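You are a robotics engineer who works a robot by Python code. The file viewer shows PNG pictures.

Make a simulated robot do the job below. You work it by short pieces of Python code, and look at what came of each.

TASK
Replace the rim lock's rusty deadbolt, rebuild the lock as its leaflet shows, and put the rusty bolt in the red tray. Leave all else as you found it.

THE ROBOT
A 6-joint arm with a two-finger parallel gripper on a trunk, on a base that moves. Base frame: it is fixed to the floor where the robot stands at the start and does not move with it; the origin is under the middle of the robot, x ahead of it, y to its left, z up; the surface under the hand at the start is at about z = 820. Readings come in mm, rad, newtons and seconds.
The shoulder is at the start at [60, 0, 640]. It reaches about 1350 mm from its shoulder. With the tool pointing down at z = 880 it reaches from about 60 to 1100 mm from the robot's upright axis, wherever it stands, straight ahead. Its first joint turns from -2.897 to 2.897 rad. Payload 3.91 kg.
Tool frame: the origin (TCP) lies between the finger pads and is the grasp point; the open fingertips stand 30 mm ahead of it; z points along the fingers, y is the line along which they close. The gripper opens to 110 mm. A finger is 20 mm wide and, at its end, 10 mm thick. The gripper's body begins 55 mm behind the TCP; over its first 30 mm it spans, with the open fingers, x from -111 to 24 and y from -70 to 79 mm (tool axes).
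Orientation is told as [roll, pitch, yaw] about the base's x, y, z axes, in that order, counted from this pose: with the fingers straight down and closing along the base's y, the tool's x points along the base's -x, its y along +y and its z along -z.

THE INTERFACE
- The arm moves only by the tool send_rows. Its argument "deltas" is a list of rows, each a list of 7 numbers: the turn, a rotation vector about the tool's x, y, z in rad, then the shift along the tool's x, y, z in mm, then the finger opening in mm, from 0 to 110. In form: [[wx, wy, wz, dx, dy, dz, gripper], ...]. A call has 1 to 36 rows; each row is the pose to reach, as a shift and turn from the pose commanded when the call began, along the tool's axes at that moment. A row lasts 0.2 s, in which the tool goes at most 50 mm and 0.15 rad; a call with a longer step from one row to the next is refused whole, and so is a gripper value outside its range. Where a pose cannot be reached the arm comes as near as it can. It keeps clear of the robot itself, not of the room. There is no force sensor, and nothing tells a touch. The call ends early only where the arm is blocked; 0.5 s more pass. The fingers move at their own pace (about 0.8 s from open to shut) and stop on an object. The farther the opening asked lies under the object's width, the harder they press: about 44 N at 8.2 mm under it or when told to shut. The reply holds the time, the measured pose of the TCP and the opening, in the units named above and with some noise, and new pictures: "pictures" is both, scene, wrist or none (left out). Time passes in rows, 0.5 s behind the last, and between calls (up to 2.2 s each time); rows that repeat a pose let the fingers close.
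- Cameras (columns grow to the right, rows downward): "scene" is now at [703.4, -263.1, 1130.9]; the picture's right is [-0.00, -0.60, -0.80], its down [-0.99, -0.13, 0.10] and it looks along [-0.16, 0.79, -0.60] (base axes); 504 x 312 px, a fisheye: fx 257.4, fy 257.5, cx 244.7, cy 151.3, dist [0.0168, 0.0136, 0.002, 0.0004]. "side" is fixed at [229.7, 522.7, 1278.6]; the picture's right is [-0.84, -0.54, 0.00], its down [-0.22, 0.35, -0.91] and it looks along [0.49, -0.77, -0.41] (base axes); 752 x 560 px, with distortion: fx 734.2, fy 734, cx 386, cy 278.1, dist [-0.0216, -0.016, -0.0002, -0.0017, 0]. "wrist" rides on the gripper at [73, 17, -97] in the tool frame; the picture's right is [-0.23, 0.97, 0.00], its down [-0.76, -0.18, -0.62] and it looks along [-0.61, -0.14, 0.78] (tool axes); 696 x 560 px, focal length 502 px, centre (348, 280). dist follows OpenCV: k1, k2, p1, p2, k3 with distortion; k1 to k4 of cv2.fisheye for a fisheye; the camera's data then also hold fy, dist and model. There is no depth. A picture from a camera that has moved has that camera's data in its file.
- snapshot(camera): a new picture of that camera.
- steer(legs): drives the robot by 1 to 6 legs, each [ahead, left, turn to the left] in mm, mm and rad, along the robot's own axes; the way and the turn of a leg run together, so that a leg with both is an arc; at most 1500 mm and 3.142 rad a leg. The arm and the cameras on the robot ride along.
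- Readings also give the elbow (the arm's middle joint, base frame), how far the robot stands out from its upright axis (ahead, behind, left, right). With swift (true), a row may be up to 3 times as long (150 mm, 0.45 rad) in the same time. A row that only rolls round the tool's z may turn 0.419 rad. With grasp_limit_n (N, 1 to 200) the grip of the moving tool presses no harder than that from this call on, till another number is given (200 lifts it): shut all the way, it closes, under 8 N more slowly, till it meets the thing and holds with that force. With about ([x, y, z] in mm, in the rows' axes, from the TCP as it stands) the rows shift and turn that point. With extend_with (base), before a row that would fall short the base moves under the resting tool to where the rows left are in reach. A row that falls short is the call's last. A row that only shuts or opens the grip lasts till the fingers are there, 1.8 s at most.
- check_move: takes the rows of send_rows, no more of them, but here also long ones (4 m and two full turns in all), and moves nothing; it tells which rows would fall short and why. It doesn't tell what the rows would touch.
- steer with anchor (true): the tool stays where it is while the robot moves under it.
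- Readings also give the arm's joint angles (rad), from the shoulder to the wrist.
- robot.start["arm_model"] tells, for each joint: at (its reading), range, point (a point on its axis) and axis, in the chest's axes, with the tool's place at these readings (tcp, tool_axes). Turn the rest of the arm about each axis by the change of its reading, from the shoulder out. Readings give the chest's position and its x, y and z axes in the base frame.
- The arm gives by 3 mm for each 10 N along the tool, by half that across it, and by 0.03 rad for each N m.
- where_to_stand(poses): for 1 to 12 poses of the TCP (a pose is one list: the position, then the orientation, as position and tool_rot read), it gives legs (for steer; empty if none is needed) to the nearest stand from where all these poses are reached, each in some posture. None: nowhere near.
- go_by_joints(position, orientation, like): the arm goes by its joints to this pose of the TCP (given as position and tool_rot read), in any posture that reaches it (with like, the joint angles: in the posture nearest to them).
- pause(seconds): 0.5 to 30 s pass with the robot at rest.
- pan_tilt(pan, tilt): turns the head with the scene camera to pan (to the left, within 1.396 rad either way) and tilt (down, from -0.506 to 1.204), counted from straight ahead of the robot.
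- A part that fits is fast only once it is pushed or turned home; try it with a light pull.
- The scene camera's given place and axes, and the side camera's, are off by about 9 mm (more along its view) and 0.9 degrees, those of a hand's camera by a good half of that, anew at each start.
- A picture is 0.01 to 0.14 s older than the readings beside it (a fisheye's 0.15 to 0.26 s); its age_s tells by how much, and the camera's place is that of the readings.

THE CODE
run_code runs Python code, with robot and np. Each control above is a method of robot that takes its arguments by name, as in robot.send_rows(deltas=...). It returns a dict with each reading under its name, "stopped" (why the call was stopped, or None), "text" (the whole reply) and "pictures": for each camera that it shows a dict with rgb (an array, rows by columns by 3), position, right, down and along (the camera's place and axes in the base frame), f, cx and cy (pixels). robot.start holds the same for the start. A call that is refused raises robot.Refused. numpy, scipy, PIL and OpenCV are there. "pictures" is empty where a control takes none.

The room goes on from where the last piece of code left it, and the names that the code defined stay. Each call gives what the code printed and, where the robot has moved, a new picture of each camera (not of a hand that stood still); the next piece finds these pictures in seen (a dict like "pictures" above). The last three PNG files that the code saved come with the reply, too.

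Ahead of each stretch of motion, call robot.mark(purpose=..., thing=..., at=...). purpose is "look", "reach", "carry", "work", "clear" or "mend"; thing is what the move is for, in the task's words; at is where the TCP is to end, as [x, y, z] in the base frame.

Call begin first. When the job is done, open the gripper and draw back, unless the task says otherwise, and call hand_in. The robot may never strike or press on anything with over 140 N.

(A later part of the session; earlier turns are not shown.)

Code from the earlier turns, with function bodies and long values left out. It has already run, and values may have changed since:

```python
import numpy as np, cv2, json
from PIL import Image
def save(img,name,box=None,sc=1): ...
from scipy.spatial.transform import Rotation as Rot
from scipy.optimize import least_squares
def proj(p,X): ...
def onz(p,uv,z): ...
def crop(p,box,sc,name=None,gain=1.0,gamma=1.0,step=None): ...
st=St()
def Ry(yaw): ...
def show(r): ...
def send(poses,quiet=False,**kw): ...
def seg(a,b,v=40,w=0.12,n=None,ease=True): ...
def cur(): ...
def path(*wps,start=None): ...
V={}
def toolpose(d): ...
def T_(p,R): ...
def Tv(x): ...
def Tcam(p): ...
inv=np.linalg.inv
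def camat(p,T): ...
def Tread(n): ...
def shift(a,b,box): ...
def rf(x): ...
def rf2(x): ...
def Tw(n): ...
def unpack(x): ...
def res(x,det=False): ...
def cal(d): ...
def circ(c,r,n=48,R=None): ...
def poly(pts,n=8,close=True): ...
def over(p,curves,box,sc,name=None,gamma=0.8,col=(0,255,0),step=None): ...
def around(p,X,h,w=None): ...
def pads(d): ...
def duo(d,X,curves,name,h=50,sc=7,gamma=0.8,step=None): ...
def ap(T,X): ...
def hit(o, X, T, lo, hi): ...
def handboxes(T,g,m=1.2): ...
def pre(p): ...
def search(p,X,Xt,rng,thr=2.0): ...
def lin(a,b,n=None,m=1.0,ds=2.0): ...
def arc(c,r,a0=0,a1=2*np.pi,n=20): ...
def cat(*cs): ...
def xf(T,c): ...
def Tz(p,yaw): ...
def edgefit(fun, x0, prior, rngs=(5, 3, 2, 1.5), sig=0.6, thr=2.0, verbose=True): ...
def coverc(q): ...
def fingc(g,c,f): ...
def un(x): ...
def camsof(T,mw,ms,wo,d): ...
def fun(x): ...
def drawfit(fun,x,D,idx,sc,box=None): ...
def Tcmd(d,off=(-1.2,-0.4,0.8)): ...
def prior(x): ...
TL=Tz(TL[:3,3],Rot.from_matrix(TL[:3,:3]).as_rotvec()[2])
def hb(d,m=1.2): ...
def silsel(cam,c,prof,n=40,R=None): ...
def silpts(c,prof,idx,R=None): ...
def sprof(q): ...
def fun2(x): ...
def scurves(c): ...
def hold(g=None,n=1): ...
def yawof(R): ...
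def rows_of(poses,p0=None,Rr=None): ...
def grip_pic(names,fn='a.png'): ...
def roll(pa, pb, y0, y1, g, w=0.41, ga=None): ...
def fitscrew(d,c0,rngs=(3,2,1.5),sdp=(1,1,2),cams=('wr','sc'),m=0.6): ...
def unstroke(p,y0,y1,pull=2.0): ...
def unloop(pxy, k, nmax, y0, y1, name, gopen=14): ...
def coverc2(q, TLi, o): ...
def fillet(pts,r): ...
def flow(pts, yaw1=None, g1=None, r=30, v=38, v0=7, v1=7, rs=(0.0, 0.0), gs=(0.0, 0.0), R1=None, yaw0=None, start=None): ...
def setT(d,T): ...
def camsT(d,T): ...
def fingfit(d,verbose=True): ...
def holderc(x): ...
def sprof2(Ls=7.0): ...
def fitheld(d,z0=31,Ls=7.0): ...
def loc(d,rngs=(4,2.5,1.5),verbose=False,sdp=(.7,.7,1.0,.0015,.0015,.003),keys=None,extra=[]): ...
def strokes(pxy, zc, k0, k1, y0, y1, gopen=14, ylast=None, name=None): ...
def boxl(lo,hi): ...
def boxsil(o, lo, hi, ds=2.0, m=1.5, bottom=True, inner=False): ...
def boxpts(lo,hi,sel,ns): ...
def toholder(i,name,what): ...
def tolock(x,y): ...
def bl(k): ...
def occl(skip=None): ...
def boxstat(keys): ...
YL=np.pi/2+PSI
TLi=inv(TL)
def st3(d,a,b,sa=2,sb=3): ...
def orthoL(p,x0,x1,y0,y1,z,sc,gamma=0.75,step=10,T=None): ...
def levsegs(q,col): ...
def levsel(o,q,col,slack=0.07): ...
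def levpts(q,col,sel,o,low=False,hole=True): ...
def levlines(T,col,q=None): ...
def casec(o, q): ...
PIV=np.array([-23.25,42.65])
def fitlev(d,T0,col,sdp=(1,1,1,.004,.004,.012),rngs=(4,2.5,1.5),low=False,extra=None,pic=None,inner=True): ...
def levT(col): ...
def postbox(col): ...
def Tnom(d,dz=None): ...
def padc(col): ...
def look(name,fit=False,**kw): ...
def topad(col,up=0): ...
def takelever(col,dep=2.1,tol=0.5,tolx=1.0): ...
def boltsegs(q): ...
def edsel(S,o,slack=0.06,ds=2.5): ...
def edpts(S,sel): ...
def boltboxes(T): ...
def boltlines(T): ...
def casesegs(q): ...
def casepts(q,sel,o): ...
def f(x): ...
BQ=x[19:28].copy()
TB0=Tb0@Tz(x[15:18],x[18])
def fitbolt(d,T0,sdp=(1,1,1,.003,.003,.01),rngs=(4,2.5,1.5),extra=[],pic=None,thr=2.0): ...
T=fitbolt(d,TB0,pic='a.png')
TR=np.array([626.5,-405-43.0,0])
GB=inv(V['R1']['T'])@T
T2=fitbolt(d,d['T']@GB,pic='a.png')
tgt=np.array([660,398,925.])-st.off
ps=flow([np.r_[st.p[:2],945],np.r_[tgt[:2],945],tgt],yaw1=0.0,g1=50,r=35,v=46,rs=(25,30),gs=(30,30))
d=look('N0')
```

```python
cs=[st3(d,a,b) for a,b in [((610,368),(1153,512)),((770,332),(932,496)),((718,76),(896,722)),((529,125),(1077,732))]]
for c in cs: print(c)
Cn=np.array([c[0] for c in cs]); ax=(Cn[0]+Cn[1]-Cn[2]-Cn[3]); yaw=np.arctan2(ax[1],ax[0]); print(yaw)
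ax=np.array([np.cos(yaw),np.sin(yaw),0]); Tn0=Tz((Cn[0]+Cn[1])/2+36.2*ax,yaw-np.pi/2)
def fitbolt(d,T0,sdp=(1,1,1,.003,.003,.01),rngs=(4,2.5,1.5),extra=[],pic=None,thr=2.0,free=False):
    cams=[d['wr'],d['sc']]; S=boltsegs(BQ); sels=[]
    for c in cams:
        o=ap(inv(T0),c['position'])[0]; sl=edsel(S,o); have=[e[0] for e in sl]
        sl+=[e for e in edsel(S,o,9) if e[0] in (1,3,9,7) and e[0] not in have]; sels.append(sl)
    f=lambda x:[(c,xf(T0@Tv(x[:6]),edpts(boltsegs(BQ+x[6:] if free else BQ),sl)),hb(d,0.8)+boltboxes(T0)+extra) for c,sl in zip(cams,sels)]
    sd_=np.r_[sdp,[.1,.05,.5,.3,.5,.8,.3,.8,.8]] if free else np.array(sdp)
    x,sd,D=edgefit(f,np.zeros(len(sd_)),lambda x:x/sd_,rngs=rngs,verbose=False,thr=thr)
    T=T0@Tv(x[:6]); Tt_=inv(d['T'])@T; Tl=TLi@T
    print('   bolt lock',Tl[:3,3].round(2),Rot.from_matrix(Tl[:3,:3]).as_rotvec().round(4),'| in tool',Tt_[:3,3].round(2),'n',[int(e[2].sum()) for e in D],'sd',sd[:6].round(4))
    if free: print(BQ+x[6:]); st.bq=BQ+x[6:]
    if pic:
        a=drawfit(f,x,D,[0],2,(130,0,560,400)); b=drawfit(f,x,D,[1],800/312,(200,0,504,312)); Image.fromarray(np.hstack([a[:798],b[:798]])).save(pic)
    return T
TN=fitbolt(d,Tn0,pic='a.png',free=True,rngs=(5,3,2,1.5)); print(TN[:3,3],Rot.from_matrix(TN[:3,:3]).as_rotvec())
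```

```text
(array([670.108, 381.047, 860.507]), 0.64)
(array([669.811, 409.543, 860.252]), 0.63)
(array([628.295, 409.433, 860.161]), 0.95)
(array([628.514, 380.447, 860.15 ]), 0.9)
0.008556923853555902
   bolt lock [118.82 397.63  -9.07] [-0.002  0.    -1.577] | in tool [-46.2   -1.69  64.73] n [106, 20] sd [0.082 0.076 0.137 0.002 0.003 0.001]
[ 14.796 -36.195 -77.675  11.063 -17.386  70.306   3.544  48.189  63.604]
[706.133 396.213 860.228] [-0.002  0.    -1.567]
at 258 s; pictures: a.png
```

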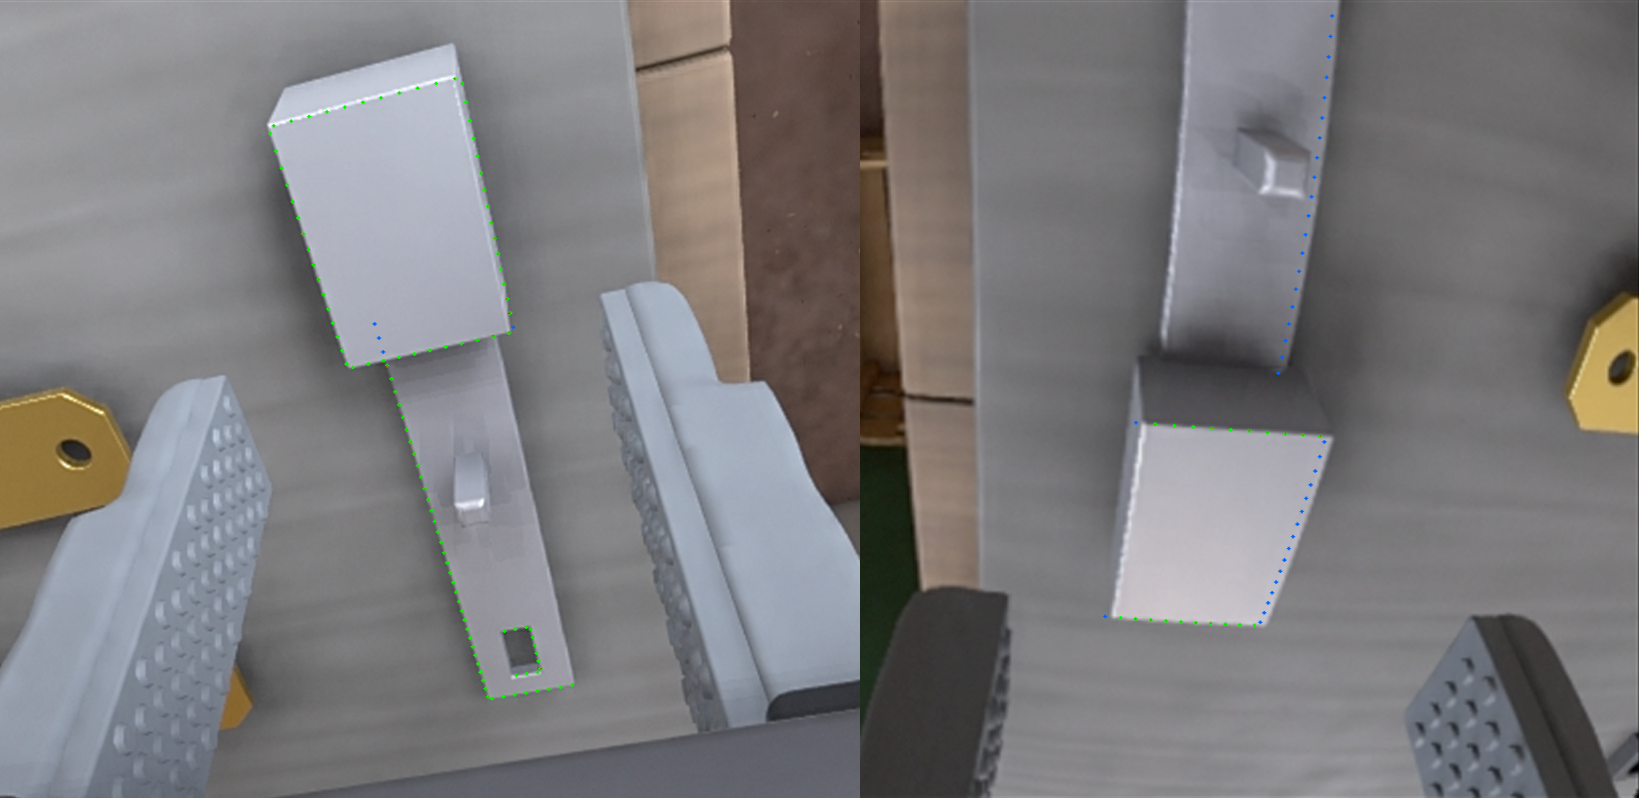

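```python
fingfit(d); TN=fitbolt(d,TN,pic='b.png',free=True,rngs=(4,2.5,1.5)); print(TN[:3,3],Rot.from_matrix(TN[:3,:3]).as_rotvec())
yN=Rot.from_matrix(TN[:3,:3]).as_rotvec()[2]+np.pi/2
tgt=ap(TN,[0,-47.5,30-12.5])[0]-st.off
ps=flow([tgt+[0,0,22],tgt],yaw1=yN,g1=36,r=10,gs=(0,14),v1=4,v=16); send(ps+ps[-1:])
d=look('N1'); fingfit(d); T=fitbolt(d,TN,pic='a.png'); print(ap(inv(T),ap(d['T'],[0,0,30])))
```

```text
scene offset (world) [ 1.123  1.421 -0.001] n 24
   bolt lock [118.84 397.61  -9.17] [-0.004 -0.001 -1.578] | in tool [-46.22  -1.72  64.82] n [139, 20] sd [0.048 0.076 0.135 0.002 0.003 0.001]
[ 14.795 -36.194 -77.686  10.979 -17.216  70.299   3.602  48.168  63.577]
[706.152 396.191 860.131] [-0.005 -0.001 -1.568]
t 259.1 pos [657.7, 398.4, 878.2] rot [-0.003, 0.002, 0.004] grip 35.7 stopped None
   cmd [660.196 396.693 876.85 ] [0.    0.    0.003] meas-cmd [-2.496  1.707  1.35 ] [-0.003  0.002  0.001] J [-0.588, 0.227, 0.0, 1.648, -0.002, 1.264, 0.585]
   scene offset (world) [ 1.128  1.57  -0.001] n 20
   bolt lock [118.91 397.52  -9.87] [-0.005 -0.002 -1.57 ] | in tool [-47.55  -0.05  18.28] n [70, 31] sd [0.076 0.047 0.107 0.002 0.002 0.001]
[[ -0.545 -47.537 -11.75 ]]
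at 259 s; pictures: scene, wrist, side, b.png, a.png
```

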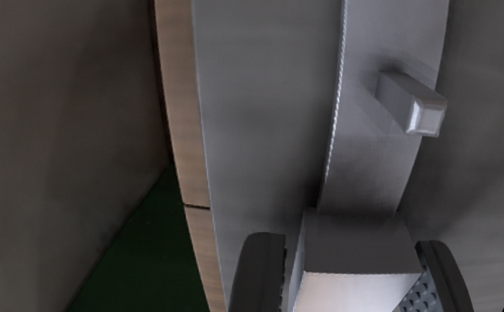

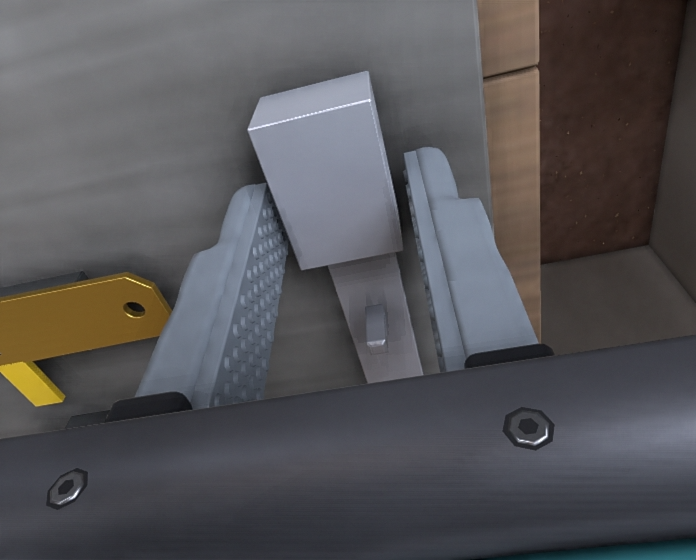

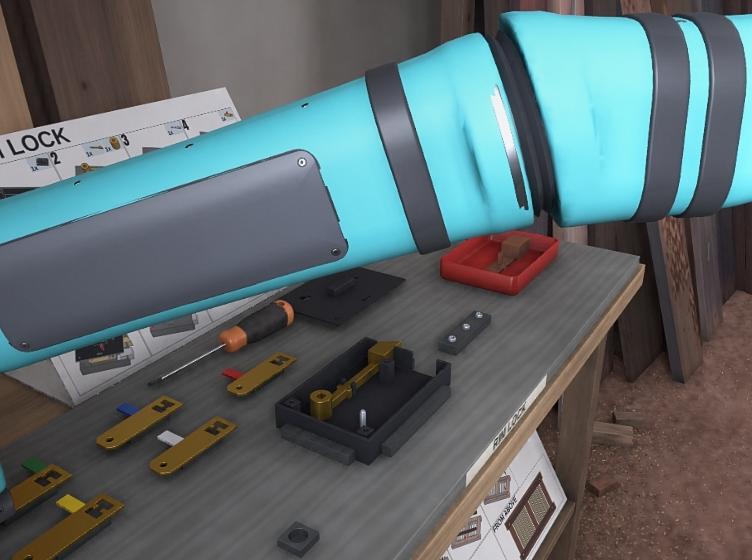

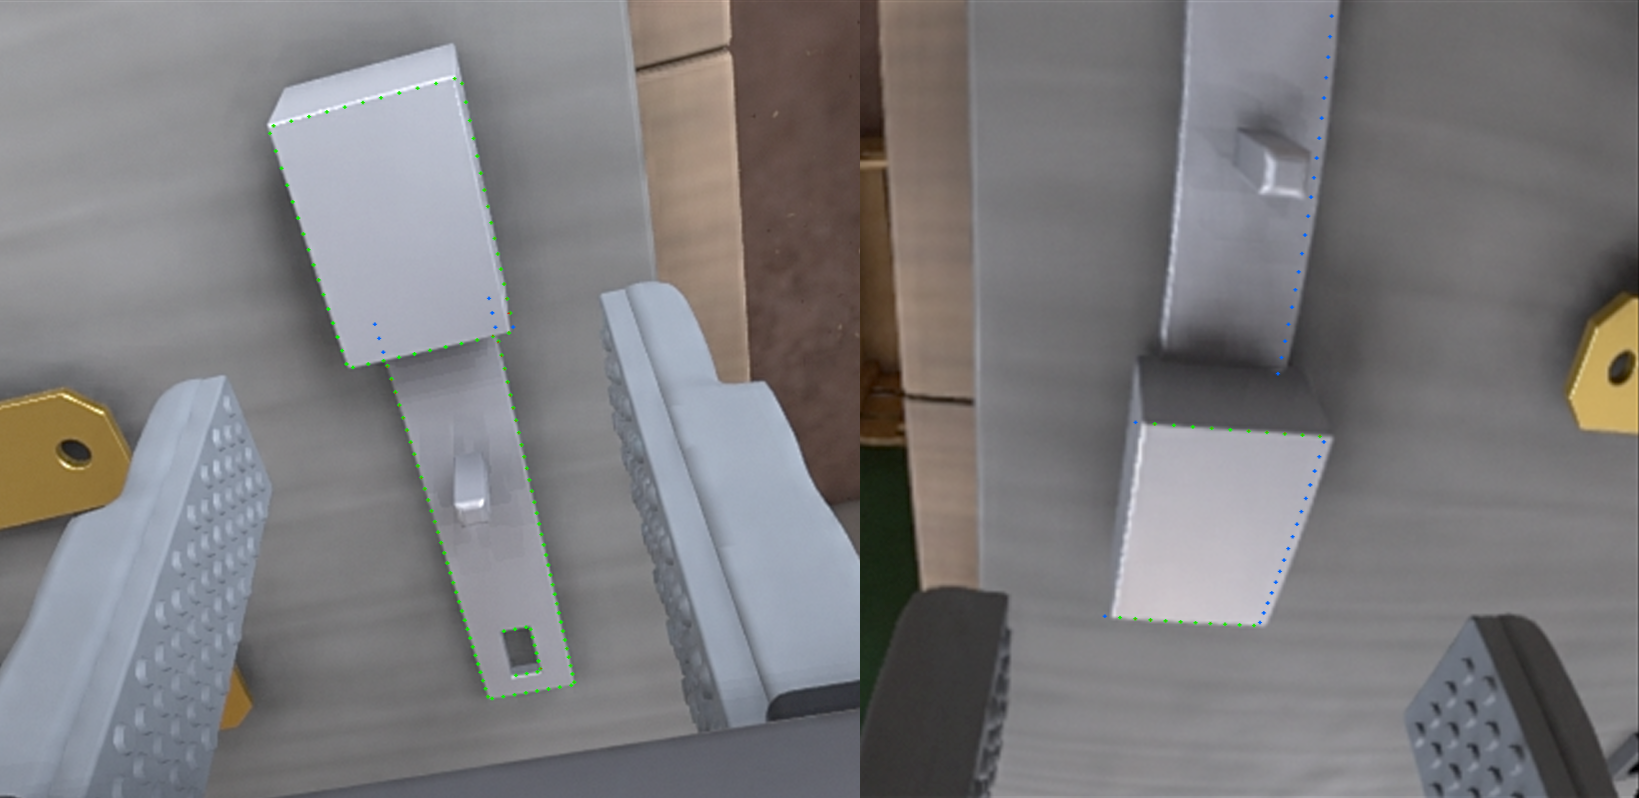

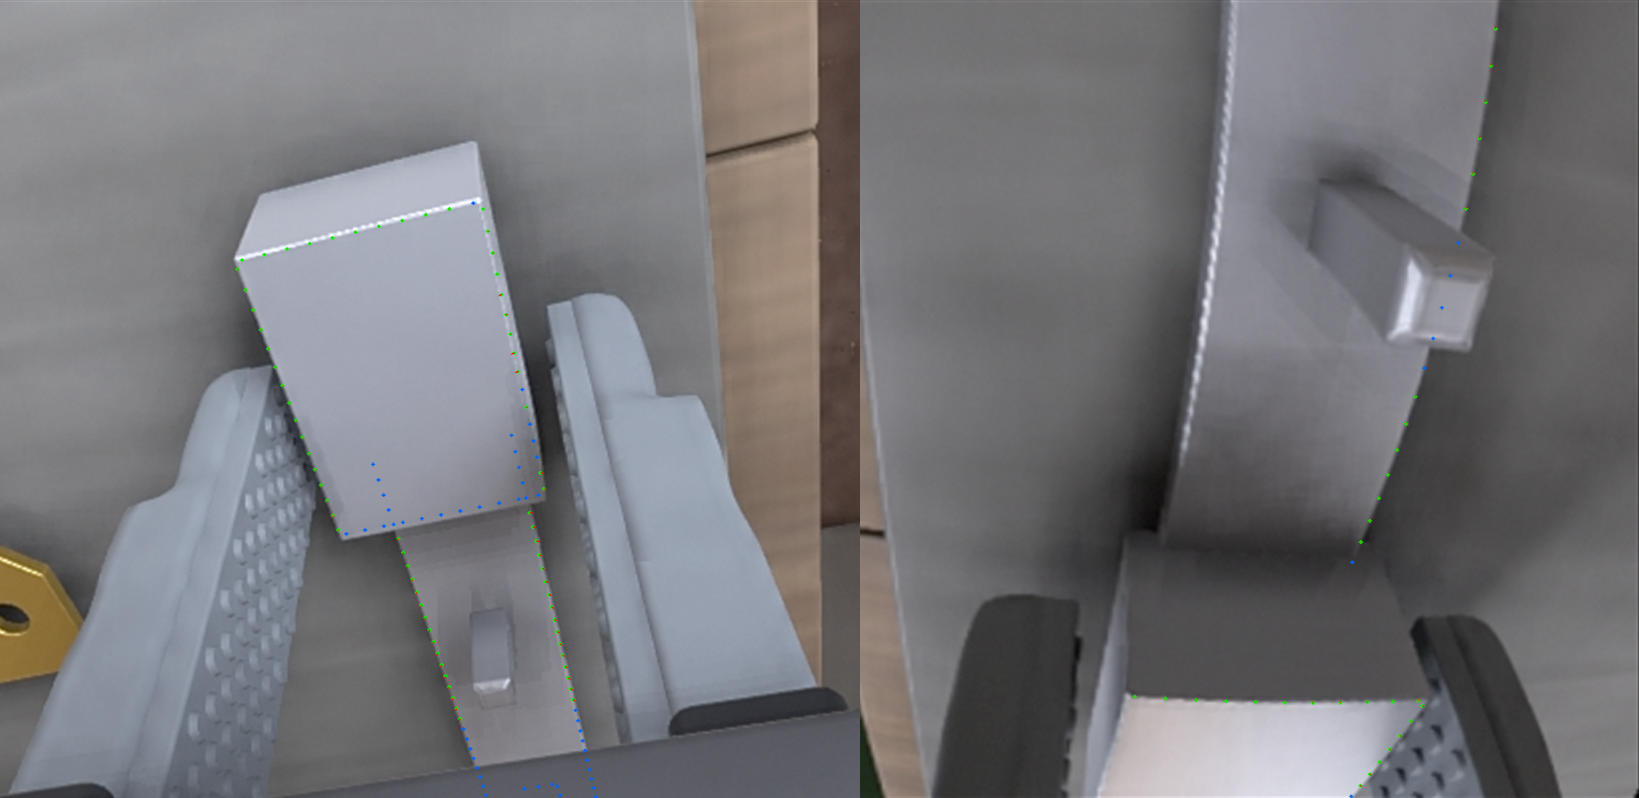

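```python
for n in ['L2','B4','H3a','K0','I0','g0','red0','R0','R1','N0','N1']: print(n,V[n]['read']['head pan, tilt'],V[n]['read']['robot x, y, heading'],V[n]['read']['chest position'],V[n]['read']['chest axes'][0],V[n]['scene']['age_s'])
a=np.hstack([crop(d['wrist'],(230,50,430,290),4,step=20),crop(d['scene'],(270,100,470,340),4,step=20)]); Image.fromarray(a).save('a.png')
```

```text
L2 [0.178, 0.531] [-1.1, -0.1, 0.004] [60.9, -1.1, 638.8] [1.0, 0.0, -0.0022] 0.187
B4 [0.176, 0.531] [-1.1, -0.1, 0.004] [60.9, -1.0, 638.8] [1.0, 0.0, -0.0022] 0.184
H3a [0.176, 0.531] [-1.1, -0.1, 0.004] [61.2, -1.6, 638.8] [1.0, 0.0, -0.0027] 0.197
K0 [0.176, 0.531] [-1.1, -0.1, 0.004] [61.1, -1.1, 638.8] [1.0, 0.0, -0.0026] 0.175
I0 [0.176, 0.531] [-1.1, -0.1, 0.004] [59.9, 1.1, 639.7] [1.0, 0.0, -0.0024] 0.19
g0 [0.176, 0.531] [-1.1, -0.1, 0.004] [60.0, 1.1, 639.7] [1.0, 0.0, -0.0024] 0.171
red0 [0.176, 0.531] [-1.1, -0.1, 0.004] [62.7, -0.7, 638.9] [1.0, 0.0, -0.0024] 0.192
R0 [0.176, 0.531] [-1.1, -0.1, 0.004] [60.6, 0.6, 639.3] [1.0, 0.0, -0.0024] 0.18
R1 [0.176, 0.531] [-1.1, -0.1, 0.004] [60.7, 0.6, 639.3] [1.0, 0.0, -0.0024] 0.194
N0 [0.176, 0.531] [-1.1, -0.1, 0.004] [62.4, 1.2, 639.1] [1.0, 0.0, -0.0035] 0.181
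N1 [0.176, 0.531] [-1.1, -0.1, 0.004] [62.4, 1.2, 639.1] [1.0, 0.0, -0.0036] 0.186
at 259 s; pictures: a.png
```

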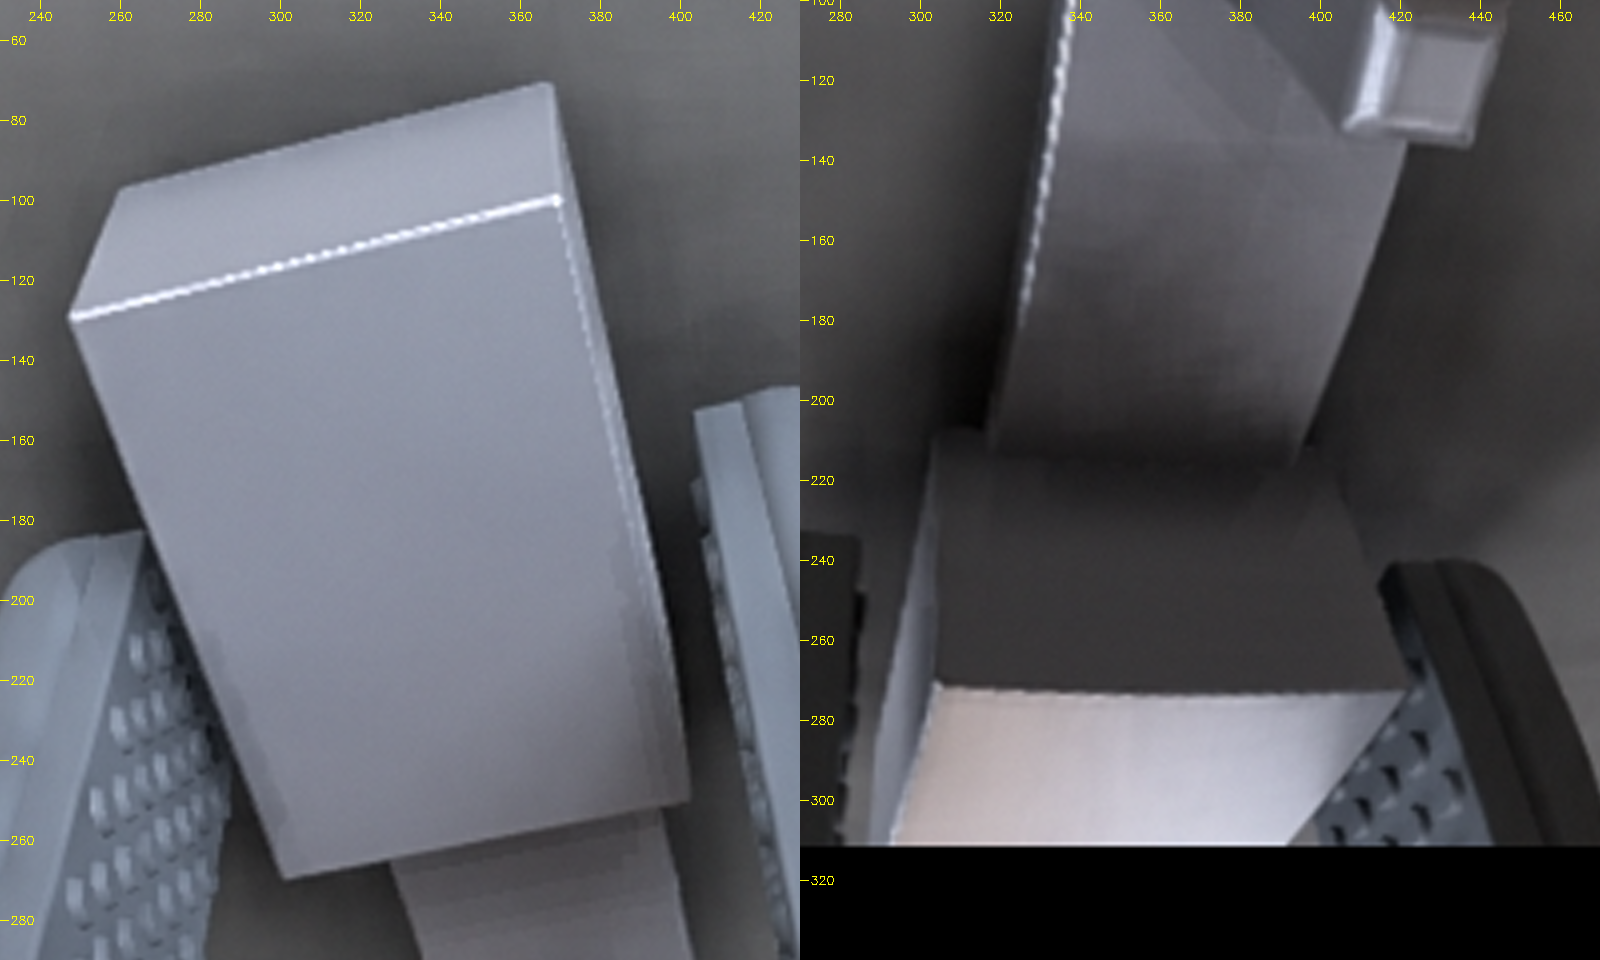

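```python
wp=np.array([(247.7,129.4),(369.5,100),(402.3,250),(301.3,270),(260,97),(368,70.5)]); sp=np.array([(303.7,271.3),(421.7,272.7),(304,207.5)])
def hc(q): 
    hw,y1,h=q; return np.array([(hw,y1,0),(-hw,y1,0),(-hw,-36.2,0),(hw,-36.2,0),(hw,y1,-h),(-hw,y1,-h),(-hw,-36.2,-h)])
for usec in (0,1):
    def rr(x):
        X=ap(TN@Tv(x[:6]),hc(x[6:])); return np.r_[(proj(d['wr'],X[:6])-wp).ravel()/0.4,usec*(proj(d['sc'],X[[2,3,6]])-sp).ravel()/0.5,x[3:5]/0.003,(x[6]-14.5)/0.1,(x[7]+77.5)/0.7]
    so=least_squares(rr,np.r_[np.zeros(6),14.5,-77.5,22]); T=TN@Tv(so.x[:6]); X=ap(T,hc(so.x[6:]))
    print(so.x,'tips',ap(inv(T),ap(d['T'],[0,0,30]))); print((proj(d['wr'],X[:6])-wp).round(1).tolist(),(proj(d['sc'],X[[2,3,6]])-sp).round(1).tolist())
```

```text
[  0.353   1.508  -1.273   0.      0.003   0.004  14.445 -78.424  21.311] tips [[ -0.604 -48.966 -11.208]]
[[-0.1, 0.1], [0.7, -0.1], [0.0, 0.2], [-0.1, -0.2], [0.1, 0.2], [-0.7, -0.1]] [[1.1, -5.6], [1.1, -5.3], [0.7, -4.5]]
[  0.147   0.774  -0.245   0.001   0.003   0.004  14.347 -78.03   21.217] tips [[ -0.423 -48.241 -12.203]]
[[-0.2, 0.2], [0.7, -0.1], [0.2, 0.1], [-0.2, -0.2], [0.1, 0.2], [-0.6, -0.2]] [[0.2, -0.1], [-0.0, -0.0], [0.1, 0.0]]
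at 259 s; pictures: none, as the robot has not moved
```

```python
p=st.p+[0.9,-0.3,0]
send([(p,st.R,32),(p,st.R,32),(p,st.R,0)]); GN=inv(d['T'])@T; GN[0,3]+=0.8; GN[1,3]=0
BQ=np.array([14.45,-36.2,-78.0,11.0,-17.4,70.3,3.6,48.2,63.7])
Tw=TB0@T_([0.2,1.5,21.3+1.5+3.0],np.eye(3)); Tt_=Tw@inv(GN); tgt=Tt_[:3,3]-st.off+[0,0.6,0]; print(tgt,yawof(Tt_[:3,:3]))
robot.mark(purpose='carry',thing='new deadbolt, into the lock',at=(tgt-[0,0,26]).tolist())
ps=flow([np.r_[p[:2],932],np.r_[tgt[:2],932],tgt],yaw1=YL-0.003,r=20,rs=(20,30),v1=3); send(ps+ps[-1:])
d=look('N2'); save(d['wrist']['rgb'],'a.png',(0,0,696,420),2); save(d['scene']['rgb'],'b.png',None,3); crop(d['side'],(260,320,470,480),6,'c.png',gamma=0.7);
```

```text
t 260.1 pos [659.6, 397.0, 878.3] rot [-0.005, 0.004, 0.004] grip 28.5 stopped None
   cmd [661.096 396.393 876.85 ] [0.    0.    0.003] meas-cmd [-1.496  0.607  1.45 ] [-0.005  0.004  0.001] J [-0.588, 0.229, 0.0, 1.648, -0.002, 1.264, 0.585]
[569.736 -65.54  907.305] 1.5718044120731827
t 265.4 pos [568.2, -65.2, 907.8] rot [0.002, -0.003, 1.574] grip 28.5 stopped None
   cmd [569.736 -65.54  907.305] [0.    0.    1.578] meas-cmd [-1.536  0.34   0.495] [ 0.003  0.002 -0.004] J [0.127, -0.122, 0.0, 1.995, 0.002, 1.267, -1.705]
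at 265 s; pictures: scene, wrist, side, a.png, b.png, c.png
```

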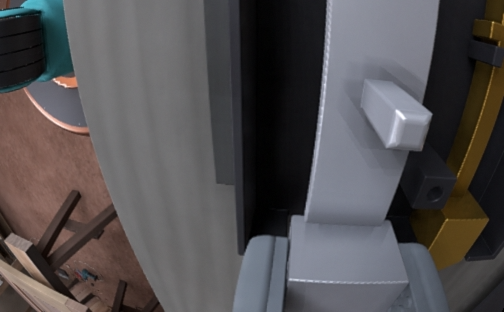

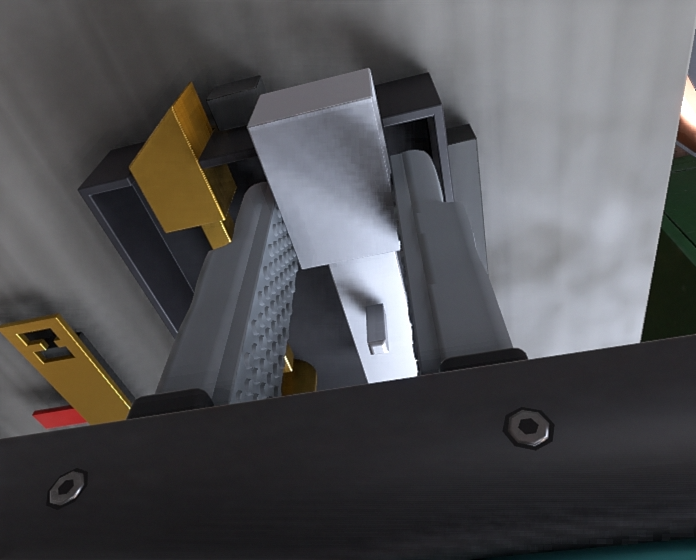

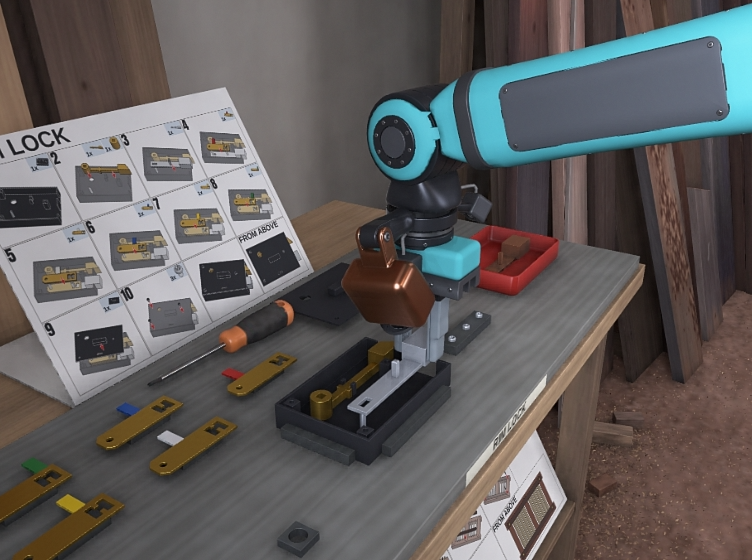

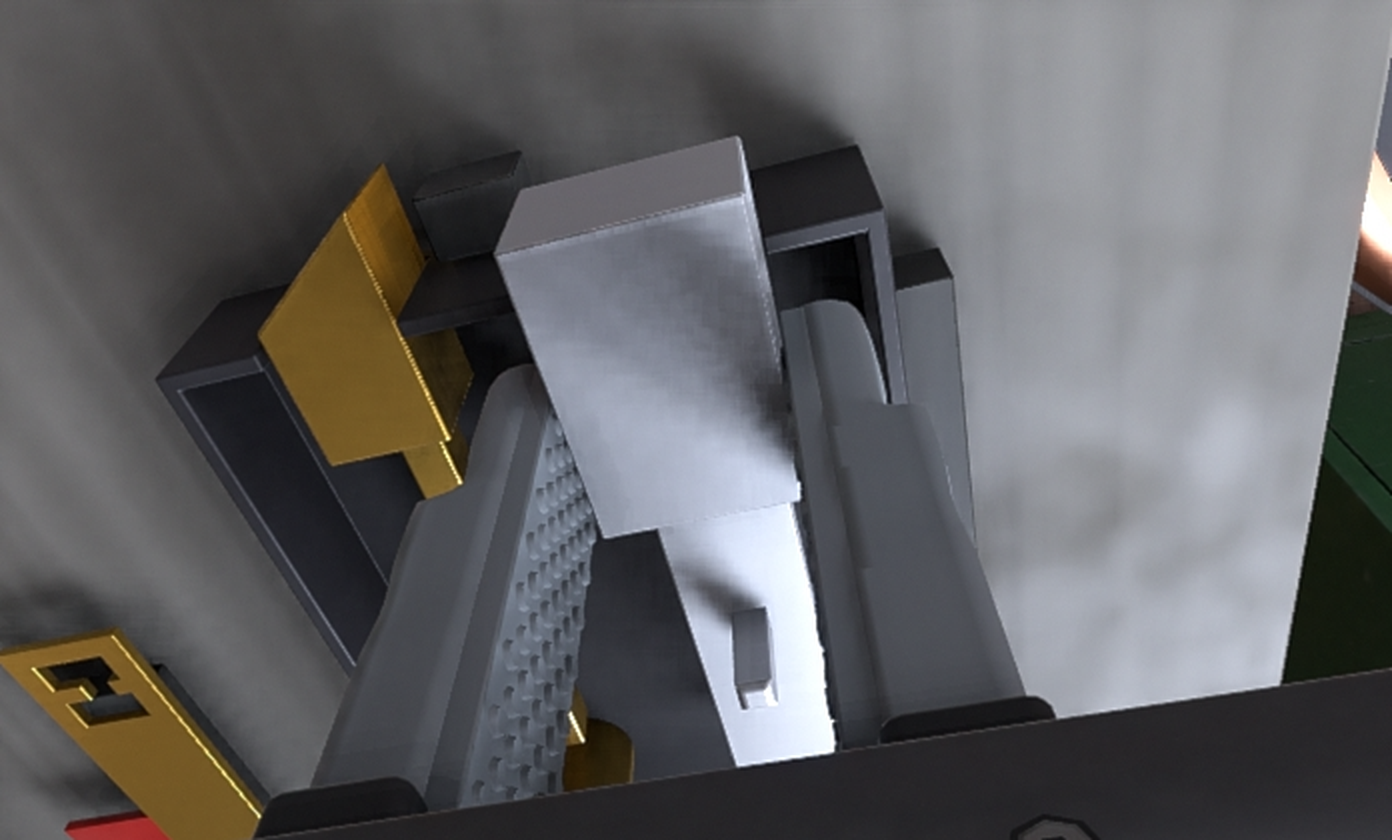

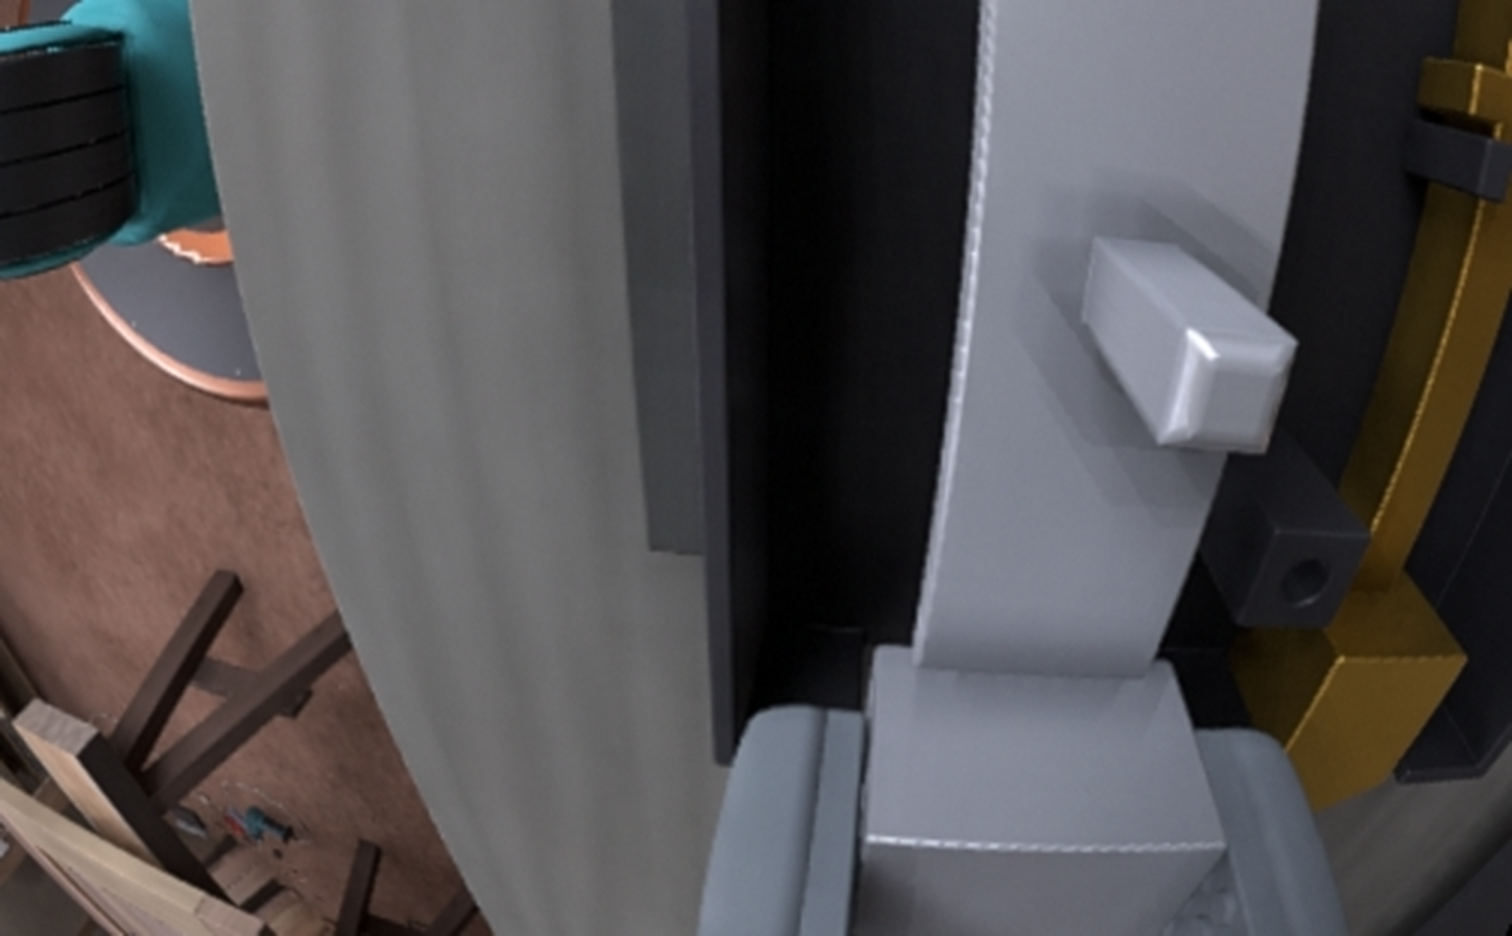

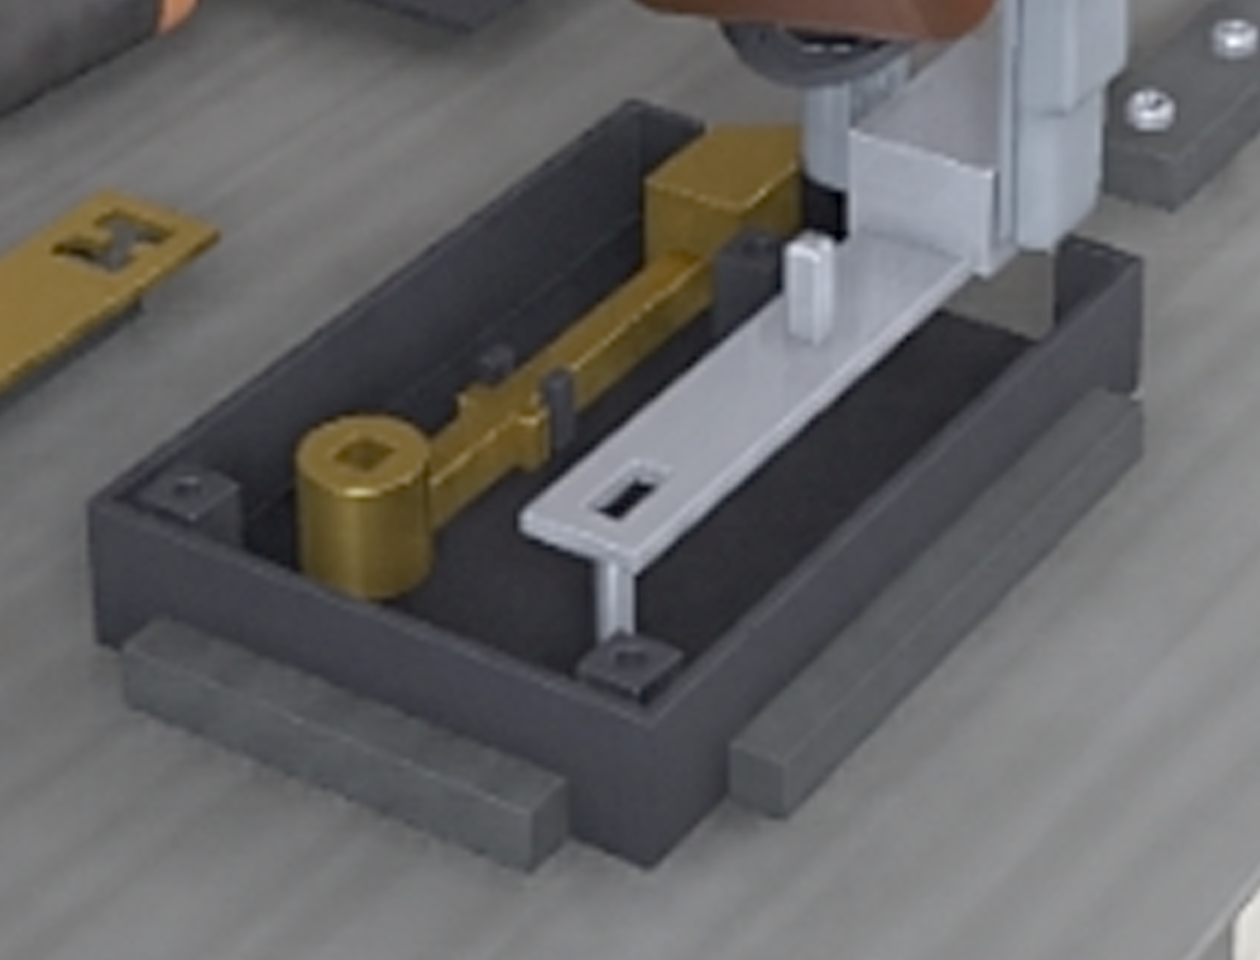

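```python
Tb=d['T']@GN; occ=[(Tb,(-15.3,-78.8,-22),(15.3,-35.5,0.5)),(Tb,(-11.8,-37,-22),(11.8,71,-17)),(Tb,(-3.6,-3.6,-18),(3.6,3.6,0.3)),(TL,(17,-95,-27),(38.3,-57.5,-5))]
loc(d,keys=['case','fence'],extra=occ,verbose=True,rngs=(4,2.5,1.5,1.5)); f,x,D=d['fit']
a=drawfit(f,x,D,[0],2,(60,0,540,400)); b=drawfit(f,x,D,[1],800/312,(190,0,504,312)); Image.fromarray(np.hstack([a[:798],b[:798]])).save('a.png')
T=fitbolt(d,d['T']@GN,pic='b.png',sdp=(.3,1,1,.004,.003,.006),rngs=(5,3,1.5,1.5)); 
def rel(T):
    Dd=inv(TB0)@T; print('   vs old seat: stump',Dd[:3,3].round(2),'rot',Rot.from_matrix(Dd[:3,:3]).as_rotvec().round(4),'head x',ap(Dd,[0,-61,-21])[0].round(2),'slot',ap(Dd,[0,60.3,-21])[0].round(2)); return Dd
rel(T); print('post in old seat frame',ap(inv(TB0)@TL,[*PIV,-6]))
Pw=ap(TL,[*PIV,0])[0]
over(d['si'],boltlines(T)+[circ(np.r_[Pw[:2],869.3+z],3) for z in (-8,-20)],(335,385,395,435),22,'c.png');
```

```text
n/med [(13, 0.26), (14, 0.23)]
   loc [568.143 -66.718 907.938] [0.    0.001 1.575] true-cmd [-1.593 -1.178  0.633] n [13, 14] sd [0.17 0.12 0.2 ]
   bolt lock [-24.06 -16.73  21.95] [-0.007  0.002  0.001] | in tool [-47.18   0.53  16.63] n [45, 26] sd [0.071 0.043 0.109 0.003 0.002 0.001]
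   vs old seat: stump [-0.55  1.23 26.64] rot [-0.007  0.002  0.003] head x [ -0.4  -59.91   6.04] slot [-0.78 61.38  5.24]
post in old seat frame [[ 0.095 60.606 -1.31 ]]
at 265 s; pictures: a.png, b.png, c.png
```

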